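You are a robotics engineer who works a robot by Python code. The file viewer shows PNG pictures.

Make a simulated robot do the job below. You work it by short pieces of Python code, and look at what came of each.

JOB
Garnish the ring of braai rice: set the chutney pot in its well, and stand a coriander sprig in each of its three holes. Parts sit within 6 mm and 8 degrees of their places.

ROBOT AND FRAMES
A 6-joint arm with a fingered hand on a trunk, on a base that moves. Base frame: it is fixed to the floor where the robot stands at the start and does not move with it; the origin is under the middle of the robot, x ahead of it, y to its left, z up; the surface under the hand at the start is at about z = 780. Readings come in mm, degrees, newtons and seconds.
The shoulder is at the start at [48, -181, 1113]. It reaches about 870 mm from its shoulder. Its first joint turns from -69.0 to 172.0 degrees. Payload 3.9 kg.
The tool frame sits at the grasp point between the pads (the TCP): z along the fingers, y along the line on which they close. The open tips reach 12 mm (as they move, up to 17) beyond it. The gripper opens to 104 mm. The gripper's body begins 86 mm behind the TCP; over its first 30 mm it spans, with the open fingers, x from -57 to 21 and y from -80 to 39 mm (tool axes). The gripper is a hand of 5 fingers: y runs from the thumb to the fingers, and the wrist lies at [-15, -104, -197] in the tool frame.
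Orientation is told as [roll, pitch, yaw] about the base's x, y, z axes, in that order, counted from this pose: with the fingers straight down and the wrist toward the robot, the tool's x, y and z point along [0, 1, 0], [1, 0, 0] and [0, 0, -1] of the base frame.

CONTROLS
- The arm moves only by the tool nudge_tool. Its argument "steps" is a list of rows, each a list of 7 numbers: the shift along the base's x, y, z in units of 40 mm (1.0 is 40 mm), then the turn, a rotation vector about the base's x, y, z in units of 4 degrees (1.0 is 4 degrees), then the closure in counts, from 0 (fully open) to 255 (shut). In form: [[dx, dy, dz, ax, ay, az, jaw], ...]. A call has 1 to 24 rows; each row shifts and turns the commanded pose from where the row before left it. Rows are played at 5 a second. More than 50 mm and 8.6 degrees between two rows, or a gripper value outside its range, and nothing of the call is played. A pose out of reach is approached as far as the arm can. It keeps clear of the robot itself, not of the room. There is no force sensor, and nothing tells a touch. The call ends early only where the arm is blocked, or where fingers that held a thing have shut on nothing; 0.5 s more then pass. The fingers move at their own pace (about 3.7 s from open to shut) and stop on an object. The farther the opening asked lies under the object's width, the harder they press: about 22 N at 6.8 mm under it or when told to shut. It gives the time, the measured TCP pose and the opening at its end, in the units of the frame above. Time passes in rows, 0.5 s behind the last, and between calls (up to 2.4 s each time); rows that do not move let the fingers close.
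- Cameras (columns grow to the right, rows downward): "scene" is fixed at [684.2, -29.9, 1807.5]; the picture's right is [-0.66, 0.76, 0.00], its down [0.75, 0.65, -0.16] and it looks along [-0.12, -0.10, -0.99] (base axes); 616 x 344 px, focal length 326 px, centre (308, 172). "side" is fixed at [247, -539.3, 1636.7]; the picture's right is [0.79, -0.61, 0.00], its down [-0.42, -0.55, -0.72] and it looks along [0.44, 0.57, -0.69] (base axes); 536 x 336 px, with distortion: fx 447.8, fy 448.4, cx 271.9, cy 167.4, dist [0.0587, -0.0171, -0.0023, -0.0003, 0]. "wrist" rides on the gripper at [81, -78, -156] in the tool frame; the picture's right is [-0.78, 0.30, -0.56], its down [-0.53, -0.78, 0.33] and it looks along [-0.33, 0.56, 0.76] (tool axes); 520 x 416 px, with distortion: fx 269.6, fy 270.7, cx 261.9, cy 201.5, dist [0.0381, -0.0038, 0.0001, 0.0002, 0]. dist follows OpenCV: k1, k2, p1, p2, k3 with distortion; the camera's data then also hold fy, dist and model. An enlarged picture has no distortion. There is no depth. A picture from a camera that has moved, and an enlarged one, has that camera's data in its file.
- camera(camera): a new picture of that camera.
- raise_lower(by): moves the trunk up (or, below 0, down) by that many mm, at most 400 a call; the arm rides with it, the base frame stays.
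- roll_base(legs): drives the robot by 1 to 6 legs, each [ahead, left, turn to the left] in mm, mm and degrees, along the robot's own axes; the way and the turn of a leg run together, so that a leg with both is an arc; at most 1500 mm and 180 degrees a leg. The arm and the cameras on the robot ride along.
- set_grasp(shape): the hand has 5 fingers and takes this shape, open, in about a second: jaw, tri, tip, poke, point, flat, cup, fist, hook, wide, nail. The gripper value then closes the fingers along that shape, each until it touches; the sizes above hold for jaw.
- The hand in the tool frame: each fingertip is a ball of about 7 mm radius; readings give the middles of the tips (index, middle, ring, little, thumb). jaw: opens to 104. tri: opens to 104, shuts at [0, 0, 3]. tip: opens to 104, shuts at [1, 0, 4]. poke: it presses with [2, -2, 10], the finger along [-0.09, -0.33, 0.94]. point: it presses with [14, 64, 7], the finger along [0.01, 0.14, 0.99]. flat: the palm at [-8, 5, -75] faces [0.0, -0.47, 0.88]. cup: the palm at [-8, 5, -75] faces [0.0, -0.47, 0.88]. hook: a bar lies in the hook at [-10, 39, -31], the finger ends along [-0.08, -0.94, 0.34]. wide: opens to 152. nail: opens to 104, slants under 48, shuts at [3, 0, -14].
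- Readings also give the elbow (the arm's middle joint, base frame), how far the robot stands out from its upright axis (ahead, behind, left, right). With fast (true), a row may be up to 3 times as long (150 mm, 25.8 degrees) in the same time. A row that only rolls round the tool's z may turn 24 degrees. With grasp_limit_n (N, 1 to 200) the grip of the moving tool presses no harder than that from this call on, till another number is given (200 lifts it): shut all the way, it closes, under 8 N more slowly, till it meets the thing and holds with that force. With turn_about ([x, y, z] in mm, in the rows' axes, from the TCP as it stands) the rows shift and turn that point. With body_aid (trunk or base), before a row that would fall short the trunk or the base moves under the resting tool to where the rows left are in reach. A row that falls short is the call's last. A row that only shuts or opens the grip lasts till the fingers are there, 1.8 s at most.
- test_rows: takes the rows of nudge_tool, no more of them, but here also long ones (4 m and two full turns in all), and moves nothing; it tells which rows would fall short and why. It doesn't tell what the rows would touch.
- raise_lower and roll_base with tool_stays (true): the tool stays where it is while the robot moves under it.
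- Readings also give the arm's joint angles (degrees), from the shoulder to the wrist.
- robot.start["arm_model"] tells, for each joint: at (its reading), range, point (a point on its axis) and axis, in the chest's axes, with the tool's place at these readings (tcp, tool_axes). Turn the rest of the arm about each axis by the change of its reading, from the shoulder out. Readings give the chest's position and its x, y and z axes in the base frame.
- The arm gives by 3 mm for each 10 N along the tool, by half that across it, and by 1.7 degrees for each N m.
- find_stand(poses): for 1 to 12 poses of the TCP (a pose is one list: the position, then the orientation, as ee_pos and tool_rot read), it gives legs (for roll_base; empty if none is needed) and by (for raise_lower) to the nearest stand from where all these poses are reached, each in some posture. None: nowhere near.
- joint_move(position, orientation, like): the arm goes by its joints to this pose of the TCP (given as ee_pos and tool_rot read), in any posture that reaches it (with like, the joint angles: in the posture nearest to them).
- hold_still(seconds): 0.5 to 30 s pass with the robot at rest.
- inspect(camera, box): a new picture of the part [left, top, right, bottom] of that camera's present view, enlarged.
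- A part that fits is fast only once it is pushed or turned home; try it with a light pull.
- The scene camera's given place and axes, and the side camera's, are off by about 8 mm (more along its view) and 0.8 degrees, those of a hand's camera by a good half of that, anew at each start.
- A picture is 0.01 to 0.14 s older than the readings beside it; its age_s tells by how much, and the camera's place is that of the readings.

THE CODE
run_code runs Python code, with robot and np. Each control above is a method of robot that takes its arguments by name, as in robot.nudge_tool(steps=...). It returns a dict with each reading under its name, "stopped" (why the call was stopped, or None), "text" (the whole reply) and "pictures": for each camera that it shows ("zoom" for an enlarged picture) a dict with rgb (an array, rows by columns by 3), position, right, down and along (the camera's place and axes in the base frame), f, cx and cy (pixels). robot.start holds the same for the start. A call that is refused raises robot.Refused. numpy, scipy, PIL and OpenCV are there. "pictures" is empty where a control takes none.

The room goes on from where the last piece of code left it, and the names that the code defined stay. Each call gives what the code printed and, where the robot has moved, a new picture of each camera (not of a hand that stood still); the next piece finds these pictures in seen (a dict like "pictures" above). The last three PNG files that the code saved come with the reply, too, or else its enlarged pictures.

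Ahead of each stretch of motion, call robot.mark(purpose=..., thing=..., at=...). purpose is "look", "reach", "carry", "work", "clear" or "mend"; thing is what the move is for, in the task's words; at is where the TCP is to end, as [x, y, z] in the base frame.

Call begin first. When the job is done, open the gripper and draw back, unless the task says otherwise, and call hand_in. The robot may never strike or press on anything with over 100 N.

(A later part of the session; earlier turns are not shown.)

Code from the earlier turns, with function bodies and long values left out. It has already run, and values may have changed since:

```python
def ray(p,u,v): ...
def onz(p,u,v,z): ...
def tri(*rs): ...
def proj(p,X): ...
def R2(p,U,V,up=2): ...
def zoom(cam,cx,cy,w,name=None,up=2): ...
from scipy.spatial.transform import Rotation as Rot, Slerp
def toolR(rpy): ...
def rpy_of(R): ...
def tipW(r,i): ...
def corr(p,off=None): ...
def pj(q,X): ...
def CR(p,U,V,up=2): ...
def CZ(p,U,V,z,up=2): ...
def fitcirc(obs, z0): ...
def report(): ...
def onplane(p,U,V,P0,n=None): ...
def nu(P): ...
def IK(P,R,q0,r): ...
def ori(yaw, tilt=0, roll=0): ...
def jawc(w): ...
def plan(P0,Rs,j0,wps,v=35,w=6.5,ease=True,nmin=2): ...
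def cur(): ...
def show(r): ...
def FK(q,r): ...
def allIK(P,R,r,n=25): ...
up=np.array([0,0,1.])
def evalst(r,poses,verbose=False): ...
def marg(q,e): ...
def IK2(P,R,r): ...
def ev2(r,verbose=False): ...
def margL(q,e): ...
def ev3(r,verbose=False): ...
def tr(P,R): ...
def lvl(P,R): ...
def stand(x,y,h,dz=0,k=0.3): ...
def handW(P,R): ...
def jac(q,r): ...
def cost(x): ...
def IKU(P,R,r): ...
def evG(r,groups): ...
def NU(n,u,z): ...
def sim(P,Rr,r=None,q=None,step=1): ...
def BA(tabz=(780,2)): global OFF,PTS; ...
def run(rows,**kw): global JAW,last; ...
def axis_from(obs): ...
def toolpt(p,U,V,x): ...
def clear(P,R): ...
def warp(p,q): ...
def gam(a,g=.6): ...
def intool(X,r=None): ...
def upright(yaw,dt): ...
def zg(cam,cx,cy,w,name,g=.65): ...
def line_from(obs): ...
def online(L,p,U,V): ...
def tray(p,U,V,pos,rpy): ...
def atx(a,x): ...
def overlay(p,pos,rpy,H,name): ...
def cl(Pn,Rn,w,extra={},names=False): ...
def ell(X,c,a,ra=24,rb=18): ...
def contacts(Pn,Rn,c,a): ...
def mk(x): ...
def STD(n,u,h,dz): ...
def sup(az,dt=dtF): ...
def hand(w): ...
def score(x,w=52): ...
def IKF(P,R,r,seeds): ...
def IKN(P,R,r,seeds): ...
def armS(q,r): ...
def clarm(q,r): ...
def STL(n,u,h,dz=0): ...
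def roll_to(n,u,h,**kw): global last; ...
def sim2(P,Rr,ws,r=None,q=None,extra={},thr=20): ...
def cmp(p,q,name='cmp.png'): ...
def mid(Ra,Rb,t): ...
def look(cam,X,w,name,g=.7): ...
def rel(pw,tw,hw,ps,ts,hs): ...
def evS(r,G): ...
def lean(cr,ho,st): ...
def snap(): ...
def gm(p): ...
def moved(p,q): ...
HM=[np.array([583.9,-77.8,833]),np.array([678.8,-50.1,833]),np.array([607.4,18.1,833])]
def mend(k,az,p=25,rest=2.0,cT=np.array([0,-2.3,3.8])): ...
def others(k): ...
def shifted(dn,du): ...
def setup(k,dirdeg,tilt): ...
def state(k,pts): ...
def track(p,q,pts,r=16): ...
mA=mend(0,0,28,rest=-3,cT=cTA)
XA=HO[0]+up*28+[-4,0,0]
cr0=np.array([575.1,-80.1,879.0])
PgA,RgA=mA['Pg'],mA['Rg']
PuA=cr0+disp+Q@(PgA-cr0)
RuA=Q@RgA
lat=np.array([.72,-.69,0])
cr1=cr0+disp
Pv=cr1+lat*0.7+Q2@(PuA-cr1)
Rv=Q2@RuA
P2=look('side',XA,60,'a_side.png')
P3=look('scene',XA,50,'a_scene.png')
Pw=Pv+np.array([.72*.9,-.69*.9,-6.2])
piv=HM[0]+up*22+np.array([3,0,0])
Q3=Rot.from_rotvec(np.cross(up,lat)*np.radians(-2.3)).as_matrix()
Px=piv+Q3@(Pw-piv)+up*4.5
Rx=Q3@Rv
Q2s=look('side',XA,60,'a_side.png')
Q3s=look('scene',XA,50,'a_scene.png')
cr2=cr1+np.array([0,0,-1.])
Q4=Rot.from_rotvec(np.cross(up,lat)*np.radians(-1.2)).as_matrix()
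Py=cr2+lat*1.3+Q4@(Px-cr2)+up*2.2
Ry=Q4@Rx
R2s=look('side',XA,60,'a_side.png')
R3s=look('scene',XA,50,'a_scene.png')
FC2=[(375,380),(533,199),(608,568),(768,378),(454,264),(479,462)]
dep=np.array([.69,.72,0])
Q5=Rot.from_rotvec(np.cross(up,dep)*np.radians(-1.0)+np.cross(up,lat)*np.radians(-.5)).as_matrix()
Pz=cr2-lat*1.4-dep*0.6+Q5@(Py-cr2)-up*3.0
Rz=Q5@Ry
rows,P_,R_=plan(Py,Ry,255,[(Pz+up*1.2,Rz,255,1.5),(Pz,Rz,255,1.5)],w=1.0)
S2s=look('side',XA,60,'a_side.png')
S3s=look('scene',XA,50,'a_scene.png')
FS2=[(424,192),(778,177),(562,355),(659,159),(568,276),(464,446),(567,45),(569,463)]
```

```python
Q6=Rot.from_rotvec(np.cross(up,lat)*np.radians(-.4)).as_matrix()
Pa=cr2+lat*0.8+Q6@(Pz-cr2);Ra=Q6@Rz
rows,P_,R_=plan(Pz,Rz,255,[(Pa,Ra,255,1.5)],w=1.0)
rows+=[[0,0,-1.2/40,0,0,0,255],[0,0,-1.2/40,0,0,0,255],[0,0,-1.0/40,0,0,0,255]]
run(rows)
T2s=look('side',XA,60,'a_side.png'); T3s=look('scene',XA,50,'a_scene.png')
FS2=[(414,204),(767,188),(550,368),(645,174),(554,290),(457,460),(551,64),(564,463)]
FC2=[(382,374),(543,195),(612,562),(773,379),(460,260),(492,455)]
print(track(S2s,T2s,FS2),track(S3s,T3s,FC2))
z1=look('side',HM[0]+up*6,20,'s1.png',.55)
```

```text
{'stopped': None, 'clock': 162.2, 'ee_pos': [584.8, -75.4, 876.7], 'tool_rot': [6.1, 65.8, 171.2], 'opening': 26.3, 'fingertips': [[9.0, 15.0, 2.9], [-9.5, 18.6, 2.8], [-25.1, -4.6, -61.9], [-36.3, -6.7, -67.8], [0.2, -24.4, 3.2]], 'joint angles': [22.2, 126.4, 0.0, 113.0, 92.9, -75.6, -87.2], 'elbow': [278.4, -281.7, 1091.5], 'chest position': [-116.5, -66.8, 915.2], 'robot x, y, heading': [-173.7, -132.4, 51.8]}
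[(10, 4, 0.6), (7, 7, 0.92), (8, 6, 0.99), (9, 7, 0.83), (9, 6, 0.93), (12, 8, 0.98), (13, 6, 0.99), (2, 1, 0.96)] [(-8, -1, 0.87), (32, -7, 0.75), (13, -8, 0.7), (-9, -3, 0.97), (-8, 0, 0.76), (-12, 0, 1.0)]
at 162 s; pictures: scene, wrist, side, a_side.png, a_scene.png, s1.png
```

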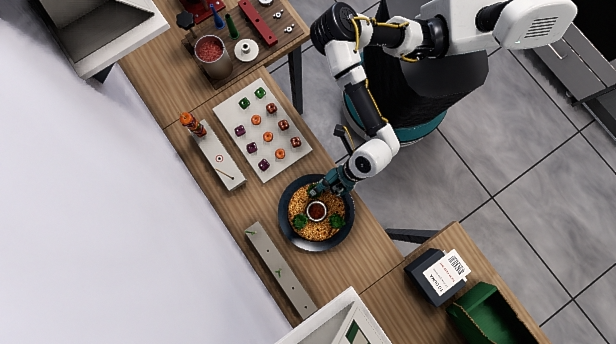

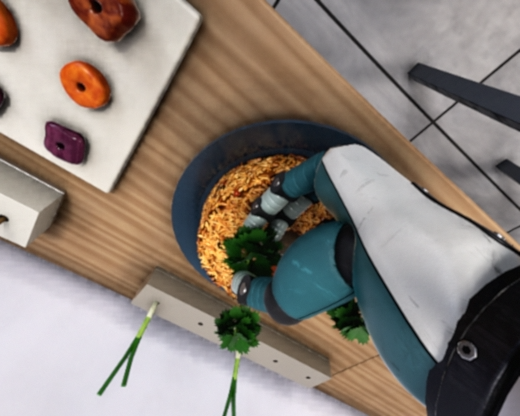

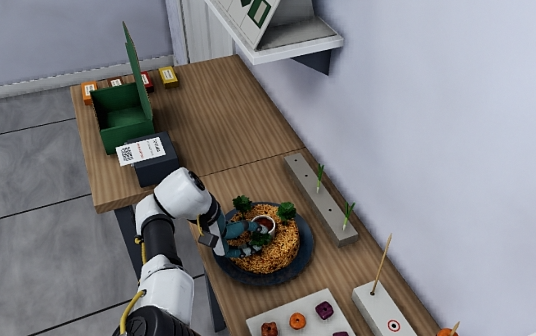

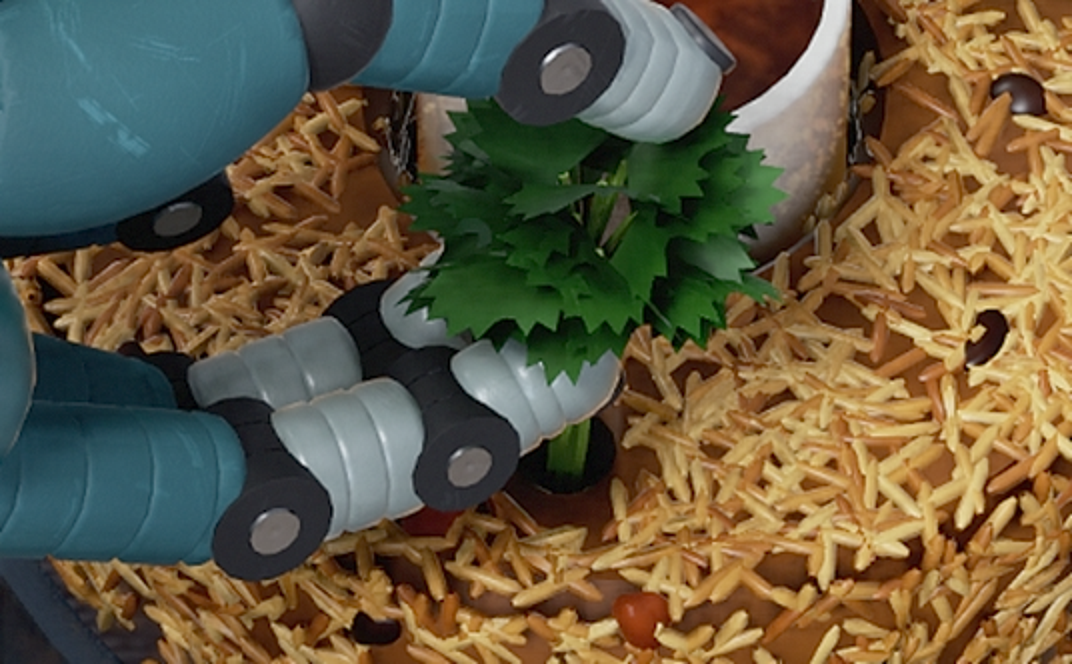

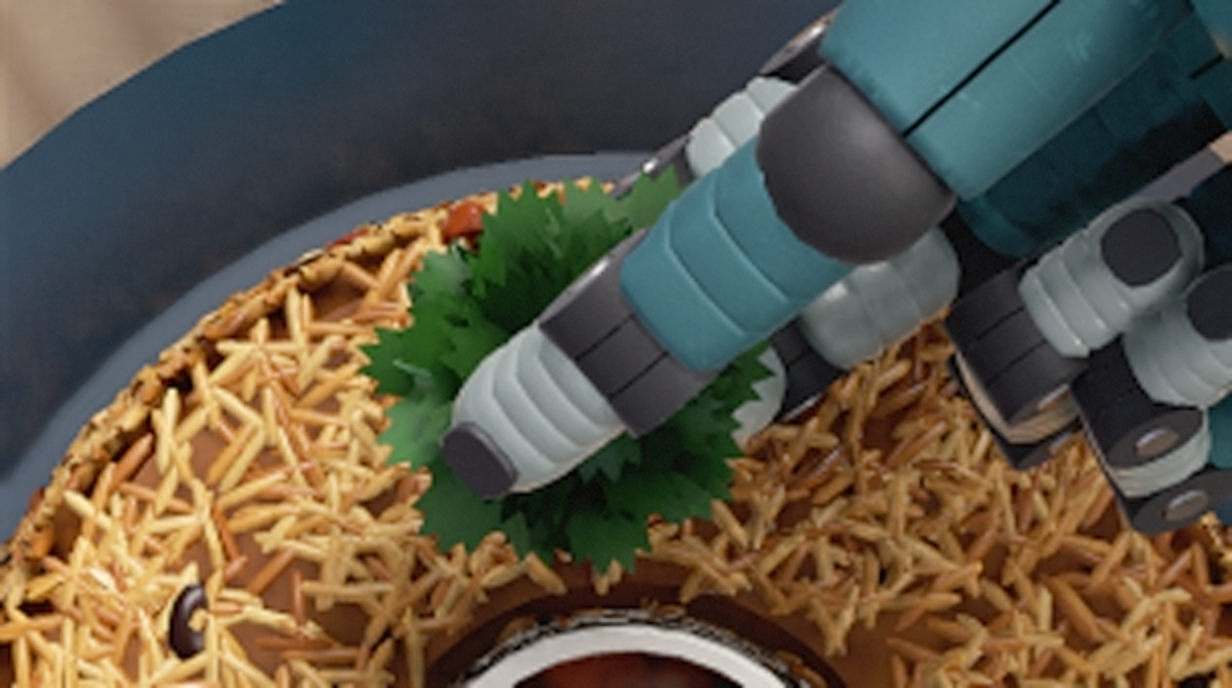

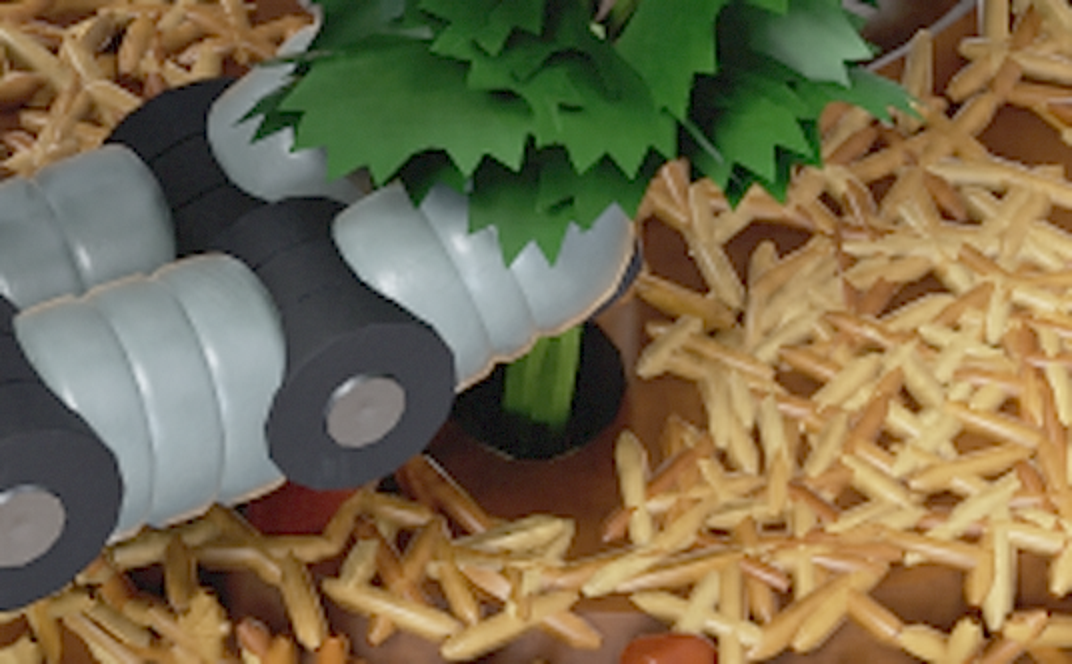

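```python
Pc,Rc=cur()
sim2([Pc,Pc,Pc+up*2,Pc+up*3-mA['h']*18,Pc+up*5-mA['h']*42],[Rc]*5,[26,32,44,44,44])
print(Rc.round(2))
```

```text
[586.  67. 877.] [ 21 126 112  93 -75 -88] 0.0 0.53 {'ring': (3.7, 'mid2'), 'pot': (13.7, 'mid0')}
[586.  67. 877.] [ 21 126 112  93 -75 -88] 0.0 0.53 {'ring': (2.1, 'mid2'), 'pot': (14.6, 'mid0')}
[586.  67. 879.] [ 21 127 112  93 -75 -88] 0.0 0.54 {'ring': (0.1, 'mid1'), 'pot': (16.4, 'mid0')}
[568.  67. 880.] [ 23 127 115  94 -76 -85] 0.0 0.51 {'ring': (1.1, 'mid1')}
[544.  67. 882.] [ 25 129 120  95 -76 -82] 0.0 0.47 {'ring': (8.4, 'mid0h')}
[[-0.25 -0.41  0.88]
 [-0.97  0.06 -0.24]
 [ 0.04 -0.91 -0.41]]
at 162 s; pictures: none, as the robot has not moved
```

```python
robot.mark(purpose="clear",thing="coriander sprig in the near hole",at=[float(x) for x in Pc+up*60-mA['h']*110])
run([[0,0,0,0,0,0,178]])
U2s=look('side',XA,60,'a_side.png'); U3s=look('scene',XA,50,'a_scene.png')
FS2=[(423,208),(774,195),(558,374),(654,181),(563,296),(469,468),(564,70),(566,463)]
FC2=[(374,373),(535,193),(604,560),(764,376),(452,260),(480,455)]
print(track(T2s,U2s,FS2),track(T3s,U3s,FC2))
z1=look('side',HM[0]+up*6,20,'s1.png',.55)
```

```text
{'stopped': None, 'clock': 163.0, 'ee_pos': [584.3, -75.8, 875.3], 'tool_rot': [6.1, 65.7, 171.2], 'opening': 31.7, 'fingertips': [[9.3, 18.0, 3.0], [-9.7, 21.6, 2.9], [-25.1, -4.6, -61.9], [-36.3, -6.7, -67.8], [0.3, -28.0, 3.1]], 'joint angles': [22.1, 126.4, 0.0, 113.1, 92.9, -75.6, -87.1], 'elbow': [279.2, -279.9, 1092.3], 'chest position': [-116.0, -66.7, 915.1], 'robot x, y, heading': [-173.7, -132.4, 51.8]}
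[(12, -12, 0.68), (9, -7, 0.91), (9, -10, 0.96), (17, -11, 0.8), (11, -12, 0.92), (-8, 24, 0.97), (8, -11, 0.99), (5, 2, 0.8)] [(-7, 8, 0.93), (-6, 4, 0.67), (-10, 9, 0.93), (-8, 10, 0.96), (-7, 10, 0.81), (-8, 12, 0.99)]
at 163 s; pictures: scene, wrist, side, a_side.png, a_scene.png, s1.png
```

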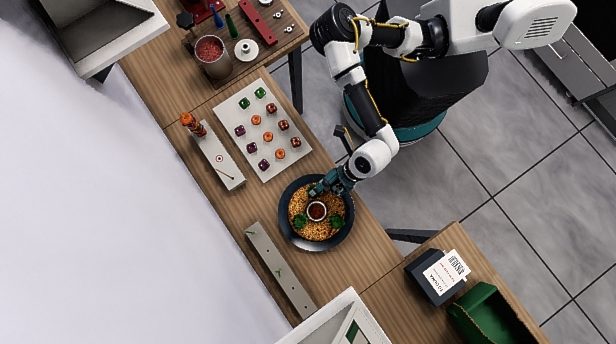

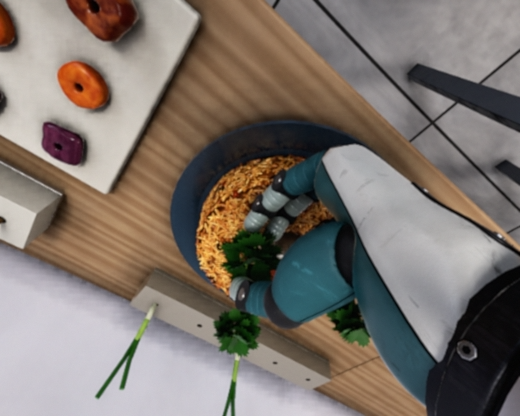

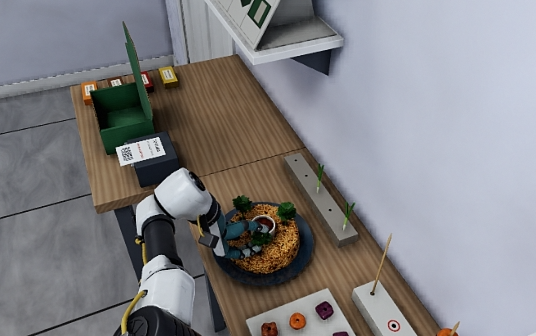

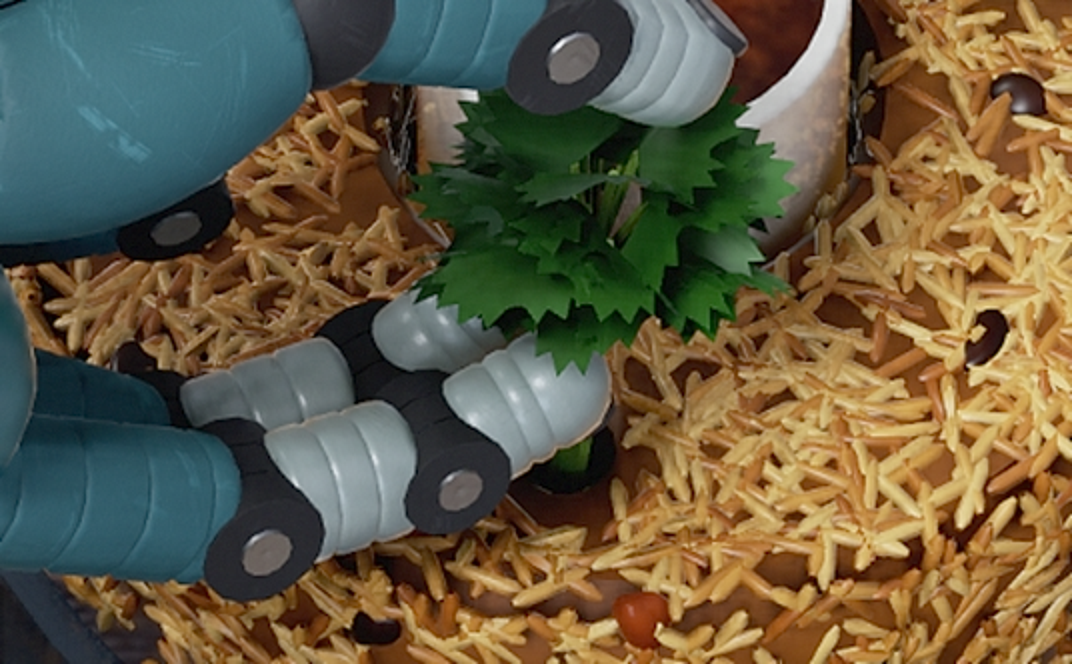

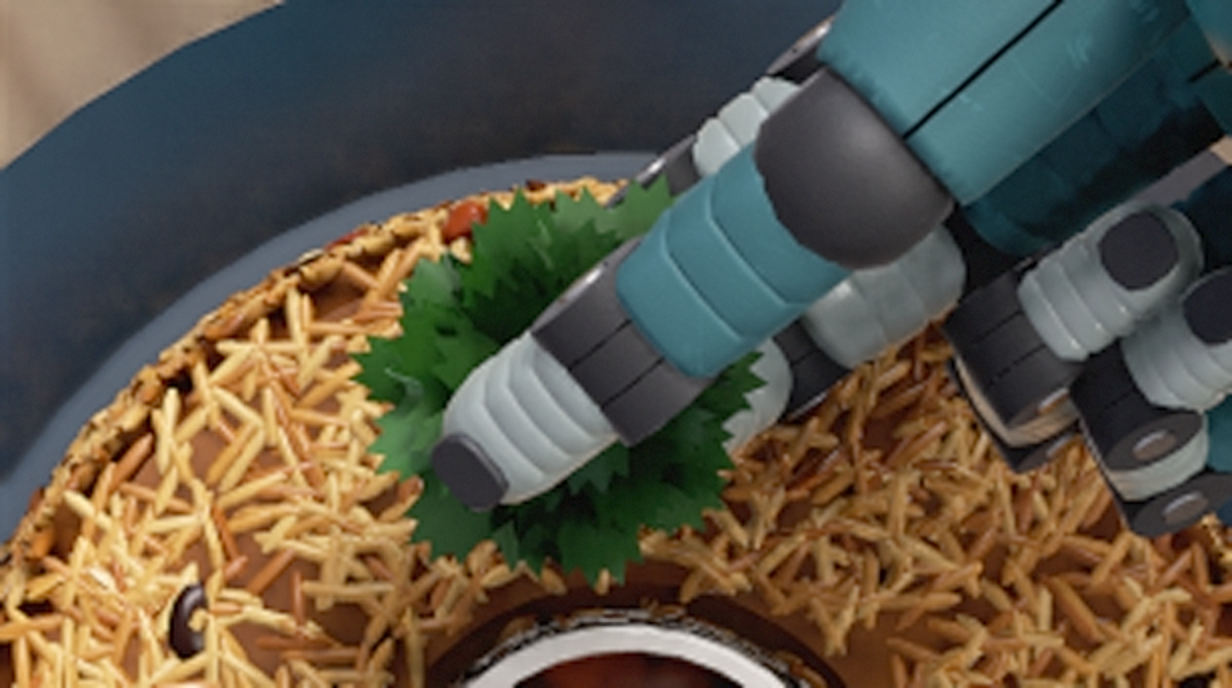

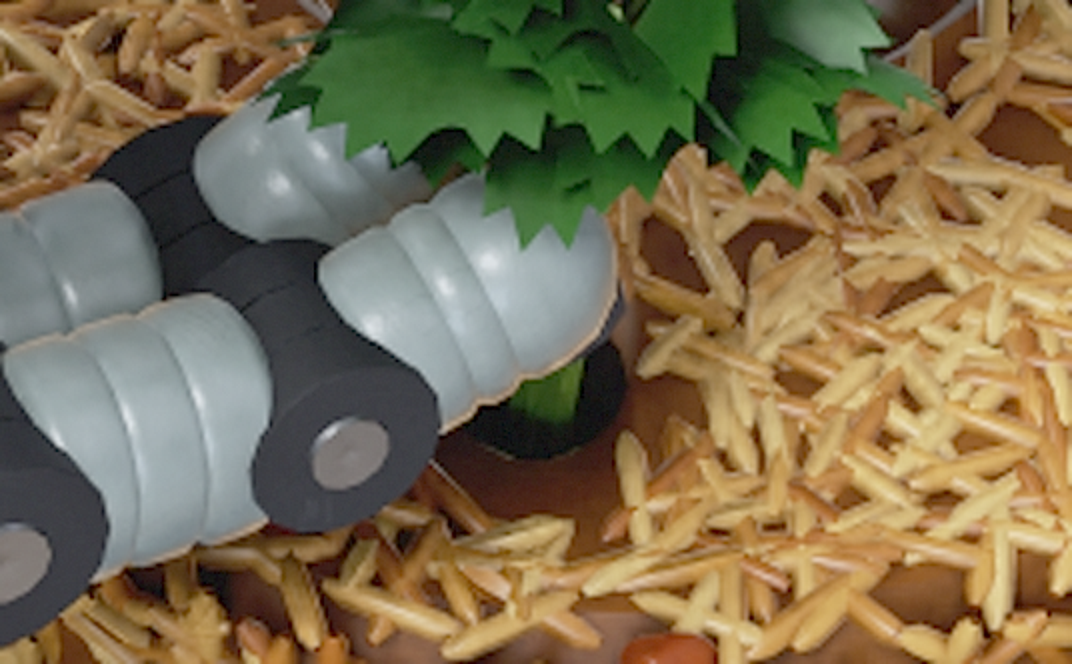

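```python
Pb=Pa-up*3.4
thumb=Pb+Ra@np.array([0,-30,3])
Q7=Rot.from_rotvec(np.cross(up,lat)*np.radians(3.0)).as_matrix()
Pd=thumb+Q7@(Pb-thumb)+up*3.5;Rd=Q7@Ra
rows,P_,R_=plan(Pb,Ra,178,[(Pb+up*2.5,Ra,163,2),(Pd,Rd,150)],w=2)
print(np.round(rows,3))
run(rows)
V2s=look('side',XA,60,'a_side.png'); V3s=look('scene',XA,50,'a_scene.png')
FS2=[(435,196),(783,188),(567,364),(671,170),(574,284),(461,492),(572,59),(570,465)]
FC2=[(367,381),(529,197),(594,569),(756,386),(445,270),(472,467)]
print(track(U2s,V2s,FS2),track(U3s,V3s,FC2))
z2=look('wrist',HM[0]+up*35,130,'s2.png',.55)
```

```text
[[  0.     0.     0.03   0.     0.     0.   172.  ]
 [ -0.     0.     0.04   0.06   0.06   0.   162.  ]
 [ -0.01   0.01   0.03   0.33   0.34   0.   153.  ]
 [ -0.01   0.01   0.01   0.13   0.14   0.   150.  ]]
{'stopped': None, 'clock': 164.3, 'ee_pos': [584.3, -74.7, 877.9], 'tool_rot': [2.1, 63.3, 167.7], 'opening': 42.6, 'fingertips': [[9.3, 28.7, 3.9], [-9.4, 28.0, 4.2], [-25.5, -4.9, -58.1], [-36.1, -8.8, -63.7], [0.2, -30.8, 3.3]], 'joint angles': [22.8, 127.3, 0.0, 111.3, 97.0, -74.4, -89.4], 'elbow': [274.3, -282.7, 1098.0], 'chest position': [-115.9, -66.7, 915.1], 'robot x, y, heading': [-173.7, -132.4, 51.8]}
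[(29, -27, 0.67), (18, -37, 0.74), (-45, 26, 0.85), (1, 17, 0.73), (31, -29, 0.91), (-45, 21, 0.74), (12, -35, 0.97), (5, -6, 0.86)] [(-18, 27, 0.9), (2, 0, 0.63), (12, -7, 0.92), (-23, 34, 0.96), (-21, 32, 0.82), (0, 7, 0.99)]
at 164 s; pictures: scene, wrist, side, a_side.png, a_scene.png, s2.png
```

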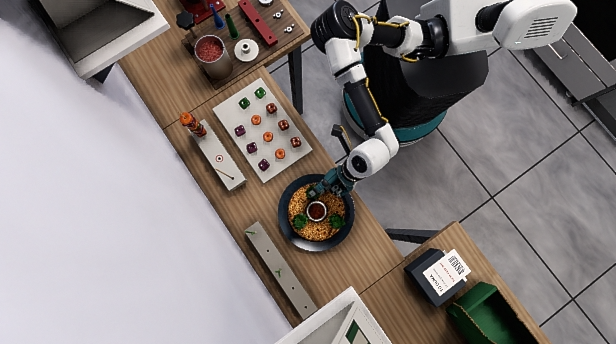

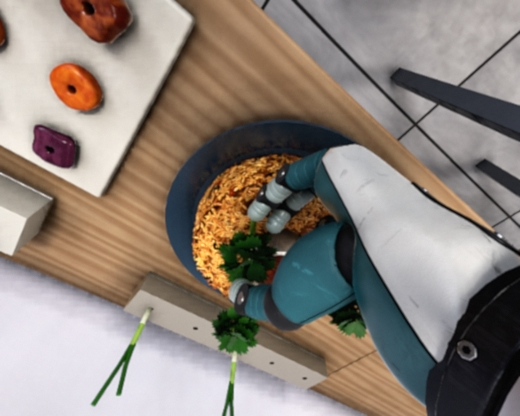

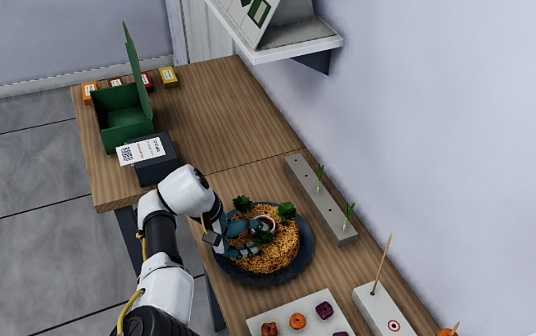

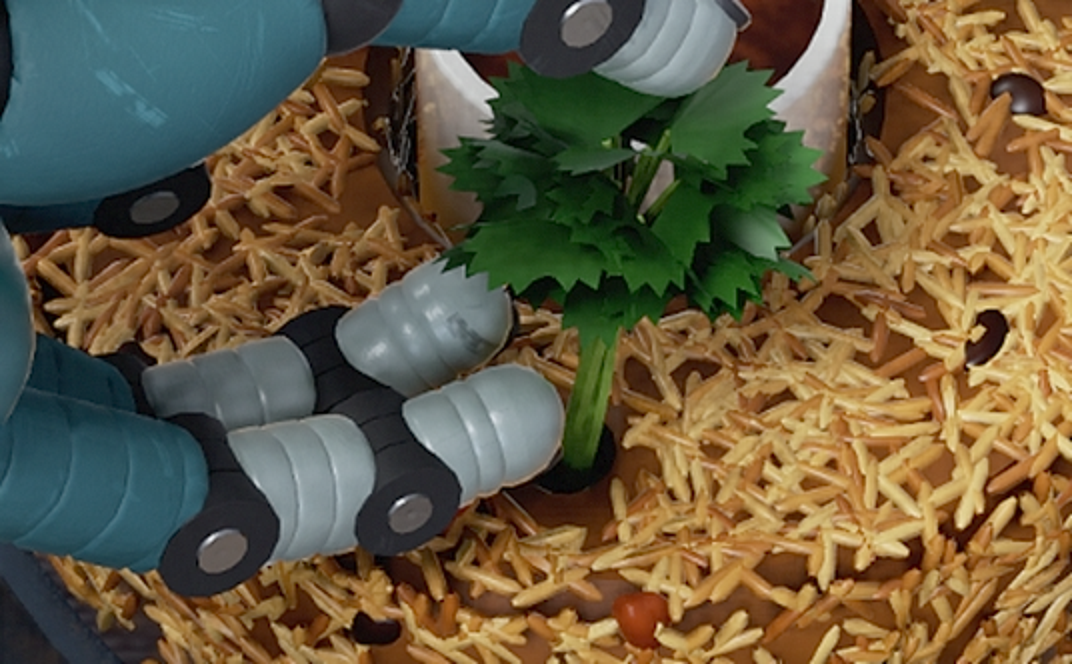

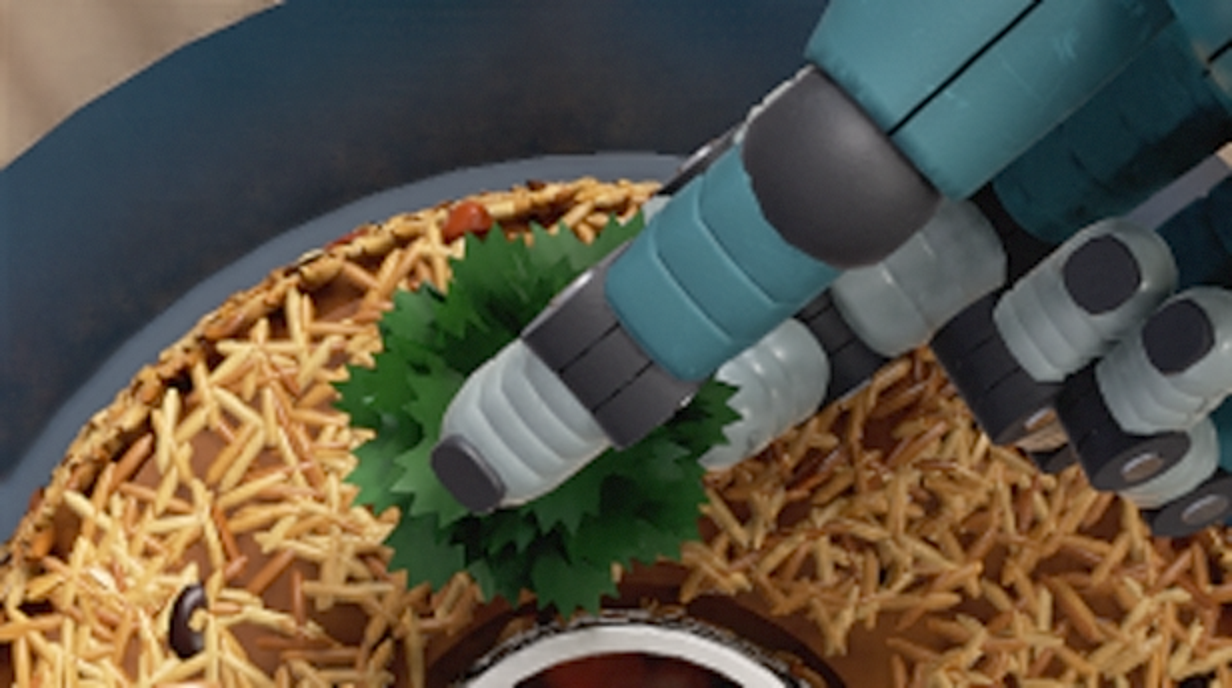

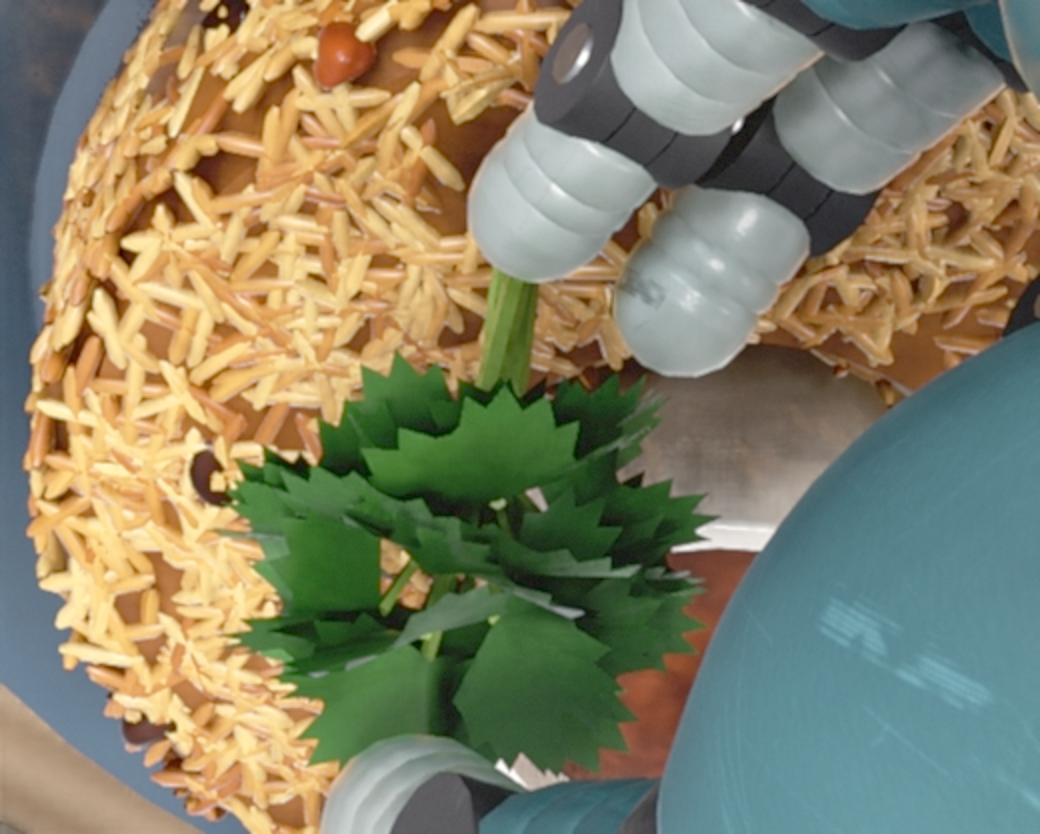

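```python
cS=HM[0]+[3.8,-.3,47.7];cN=HM[0]+[5.0,-.5,49.0];cV=HM[0]+[9.8,-.8,46.3]
print(Rz.T@(cS-Pz),RuA.T@(cN-PuA),RgA.T@(cr0+[0,0,.5]-PgA),'now',Rd.T@(cV-Pd))
cT2=np.array([0,-2.0,3.6])
def tiltQ(az,deg): return Rot.from_rotvec(np.cross(up,[np.cos(np.radians(az)),np.sin(np.radians(az)),0])*np.radians(deg)).as_matrix()
Rg2=tiltQ(0,16)@RgA
for cT2 in (np.array([0,-2.0,3.6]),(Rz.T@(cS-Pz)+RuA.T@(cN-PuA))/2):
    Pg2=cV-Rg2@cT2;print(cT2,Pg2-Pd)
rows,P_,R_=plan(Pd,Rd,150,[(Pg2,Rg2,150)],w=3.5)
sim2(P_,R_,43)
for p,R in zip(P_,R_): print(R.T@(cV-p))
```

```text
[ 0.5  -4.1   2.04] [ 1.2  -3.68  3.68] [ 0.59 -1.69  4.63] now [-0.29 -5.15  8.57]
[ 0.  -2.   3.6] [ 5.77 -1.12  1.19]
[ 0.85 -3.89  2.86] [ 5.51 -0.19 -0.79]
[585.  66. 879.] [ 23 126 111  96 -75 -90] 0.0 0.53 {'ring': (1.7, 'mid1'), 'pot': (17.9, 'mid0')}
[586.  66. 878.] [ 22 127 109  99 -74 -92] 0.0 0.55 {'ring': (2.2, 'mid1'), 'pot': (17.6, 'mid0')}
[588.  67. 878.] [ 21 129 106 104 -73 -95] 0.0 0.58 {'ring': (3.3, 'mid1'), 'pot': (16.9, 'mid0')}
[590.  67. 878.] [ 19 130 103 109 -73 -99] 0.0 0.62 {'ring': (4.5, 'mid1'), 'pot': (16.2, 'mid0')}
[591.  67. 878.] [  19  131  101  111  -73 -101] 0.0 0.64 {'ring': (5.0, 'mid1'), 'pot': (15.9, 'mid0')}
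[-0.29 -5.15  8.57]
[-0.09 -5.05  7.55]
[ 0.3  -4.7   5.55]
[ 0.7  -4.16  3.62]
[ 0.85 -3.89  2.86]
at 164 s; pictures: none, as the robot has not moved
```

```python
cT2=np.array([.6,-3.0,3.2]);Pg2=cV-Rg2@cT2
robot.mark(purpose="mend",thing="leaning coriander sprig in the near hole",at=[float(x) for x in Pg2+[-7,0,-1]])
rows,P_,R_=plan(Pd,Rd,150,[(Pg2,Rg2,152)],w=3.5)
run(rows+[[0,0,0,0,0,0,255]],grasp_limit_n=4)
X2s=look('side',XA,60,'a_side.png'); X3s=look('scene',XA,50,'a_scene.png')
FS2=[(464,169),(808,165),(592,330),(715,140),(605,255),(410,513),(585,22),(582,455)]
FC2=[(349,408),(497,235),(570,603),(730,420),(424,302),(472,474)]
print(track(V2s,X2s,FS2),track(V3s,X3s,FC2))
X1=zg('wrist',255,250,130,'s2.png',.55)
```

```text
{'stopped': None, 'clock': 167.2, 'ee_pos': [589.1, -74.5, 877.6], 'tool_rot': [0.4, 55.2, 166.3], 'opening': 25.3, 'fingertips': [[9.1, 13.4, 4.2], [-8.6, 18.3, 4.0], [-23.9, -6.6, -59.8], [-36.0, -7.0, -65.7], [-0.1, -27.1, 3.9]], 'joint angles': [19.6, 131.5, 0.0, 102.3, 111.3, -72.6, -99.7], 'elbow': [271.2, -261.2, 1116.0], 'chest position': [-115.0, -66.1, 914.4], 'robot x, y, heading': [-173.7, -132.4, 51.8]}
[(8, -20, 0.75), (4, 0, 0.73), (3, -26, 0.6), (4, -25, 0.71), (-1, -14, 0.86), (19, -16, 0.52), (35, -6, 0.67), (-3, 6, 0.91)] [(17, 7, 0.82), (3, 0, 0.9), (7, -1, 0.78), (-8, 15, 0.96), (3, -2, 0.87), (-44, 45, 0.79)]
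at 167 s; pictures: scene, wrist, side, a_side.png, a_scene.png, s2.png
```

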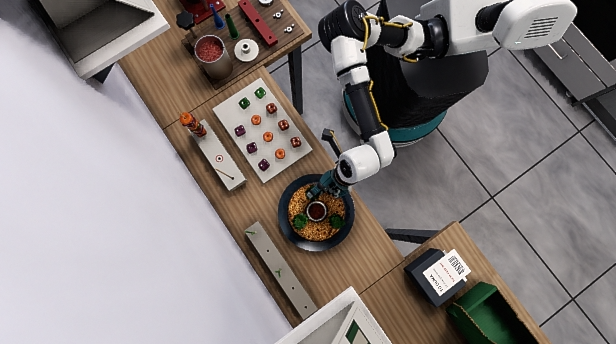

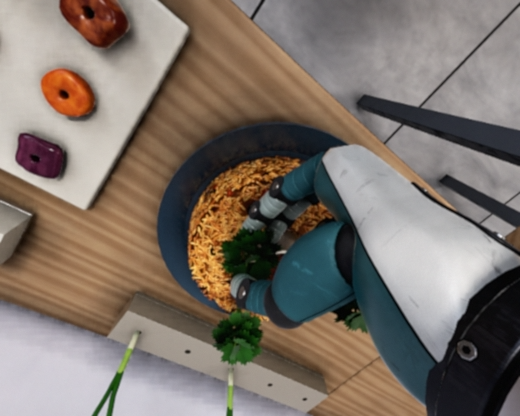

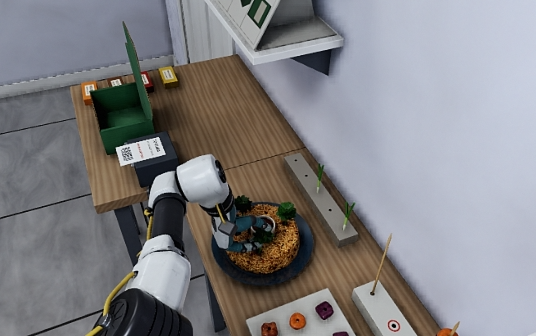

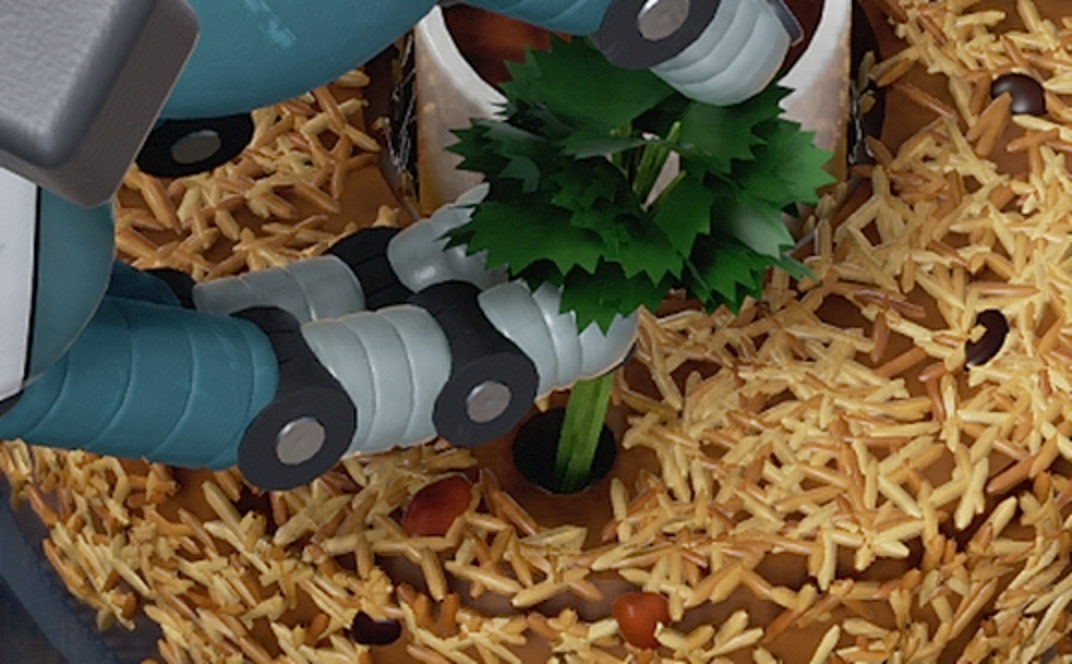

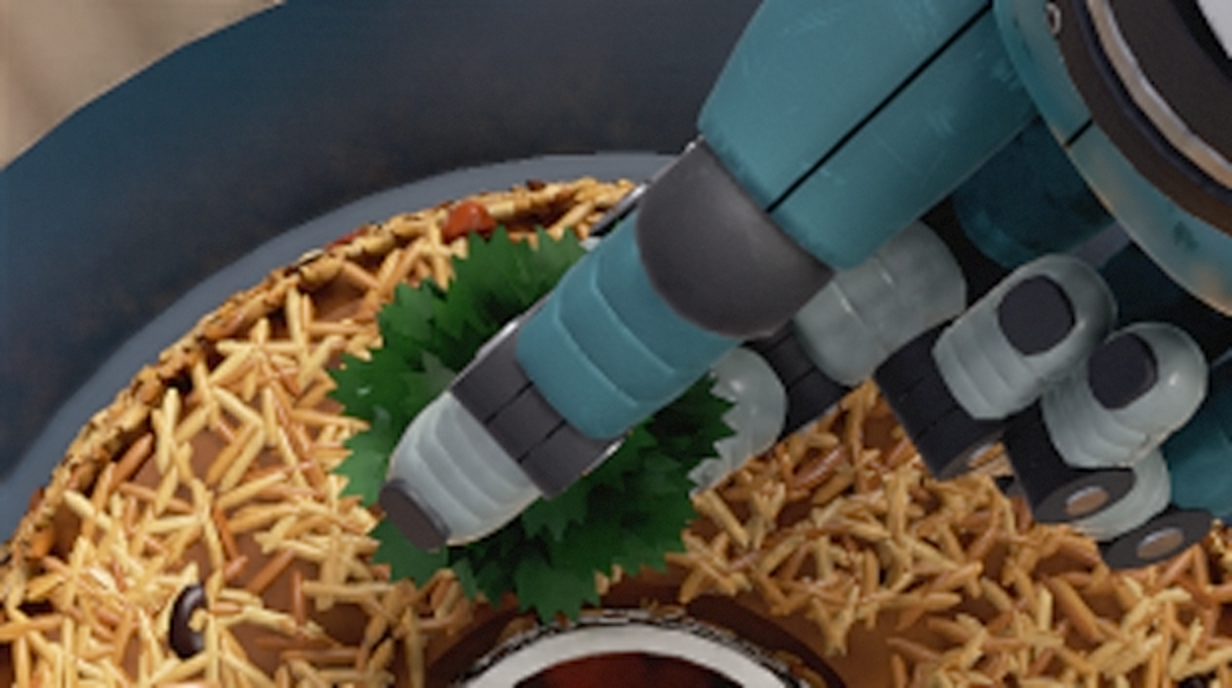

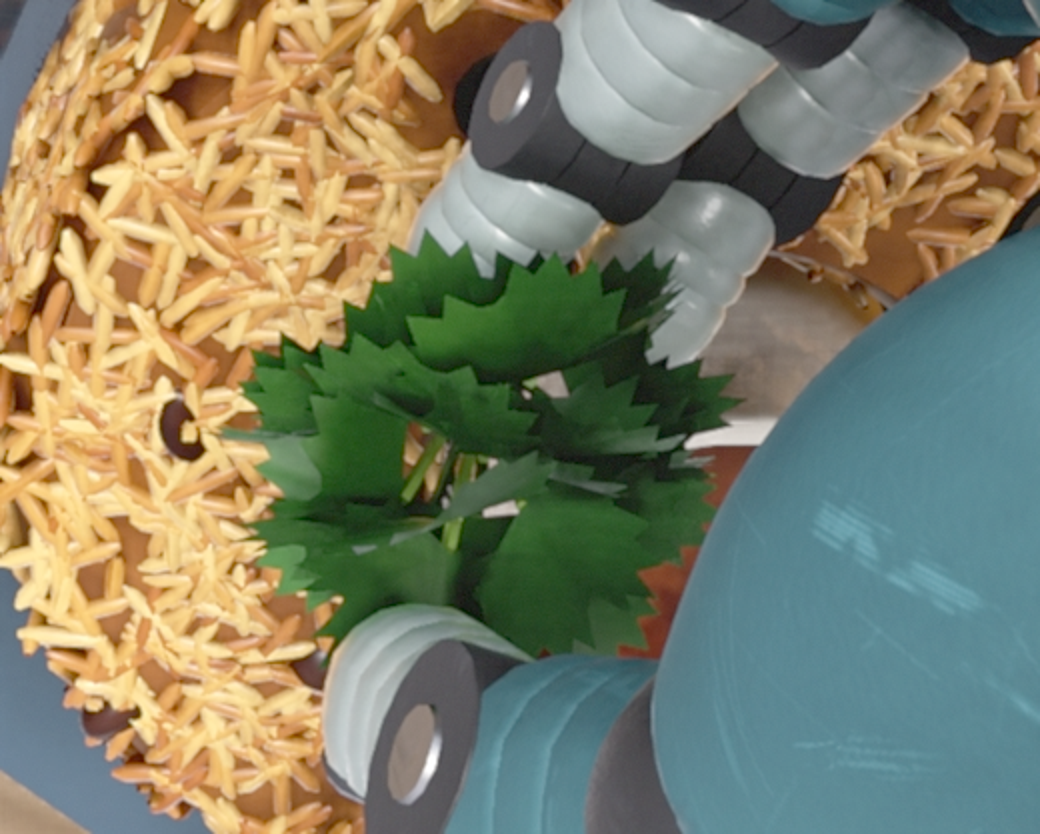

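```python
cR=HM[0]+[5.1,-.8,50.0];print(Ry.T@(cR-Py))
cTn=(Ry.T@(cR-Py)+RuA.T@(cN-PuA))/2
Re=tiltQ(0,-12)@Rg2;cE=HM[0]+[3.5,-.8,50.0];Pe=cE-Re@cTn
print(Pe-Pg2, 'crown now in tool',Rg2.T@(HM[0]+[10.5,-.6,47.2]-Pg2),cTn)
Rm=tiltQ(0,-3)@Rg2;Pm=HM[0]+[8.5,-.7,48.5]-Rm@cTn
rows,P_,R_=plan(Pg2,Rg2,255,[(Pm,Rm,255,4),(Pe,Re,255)],w=3.5)
print(np.round(rows,3))
run(rows)
Y2s=look('side',XA,60,'a_side.png'); Y3s=look('scene',XA,50,'a_scene.png')
Y1=zg('wrist',255,250,130,'s2.png',.55)
```

```text
[ 0.52 -3.38  2.14]
[-5.96  0.27  2.28] crown now in tool [ 0.24 -4.1   3.2 ] [ 0.86 -3.53  2.91]
[[ -0.01   0.01   0.02   0.    -0.39   0.   255.  ]
 [ -0.03   0.     0.02   0.    -0.77   0.   255.  ]
 [ -0.04  -0.     0.01   0.    -0.77  -0.   255.  ]
 [ -0.04  -0.     0.01   0.    -0.77  -0.   255.  ]
 [ -0.02  -0.     0.     0.    -0.31  -0.   255.  ]]
{'stopped': None, 'clock': 168.7, 'ee_pos': [582.1, -74.4, 880.2], 'tool_rot': [-5.9, 66.3, 160.7], 'opening': 22.1, 'fingertips': [[9.6, 12.0, 3.8], [-8.6, 18.3, 4.0], [-24.4, -6.1, -60.8], [-36.0, -7.0, -65.7], [-1.3, -26.4, 2.3]], 'joint angles': [26.9, 121.6, 0.0, 115.0, 89.5, -76.8, -85.7], 'elbow': [284.4, -305.6, 1074.9], 'chest position': [-115.2, -66.3, 914.4], 'robot x, y, heading': [-173.7, -132.4, 51.8]}
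at 169 s; pictures: scene, wrist, side, a_side.png, a_scene.png, s2.png
```

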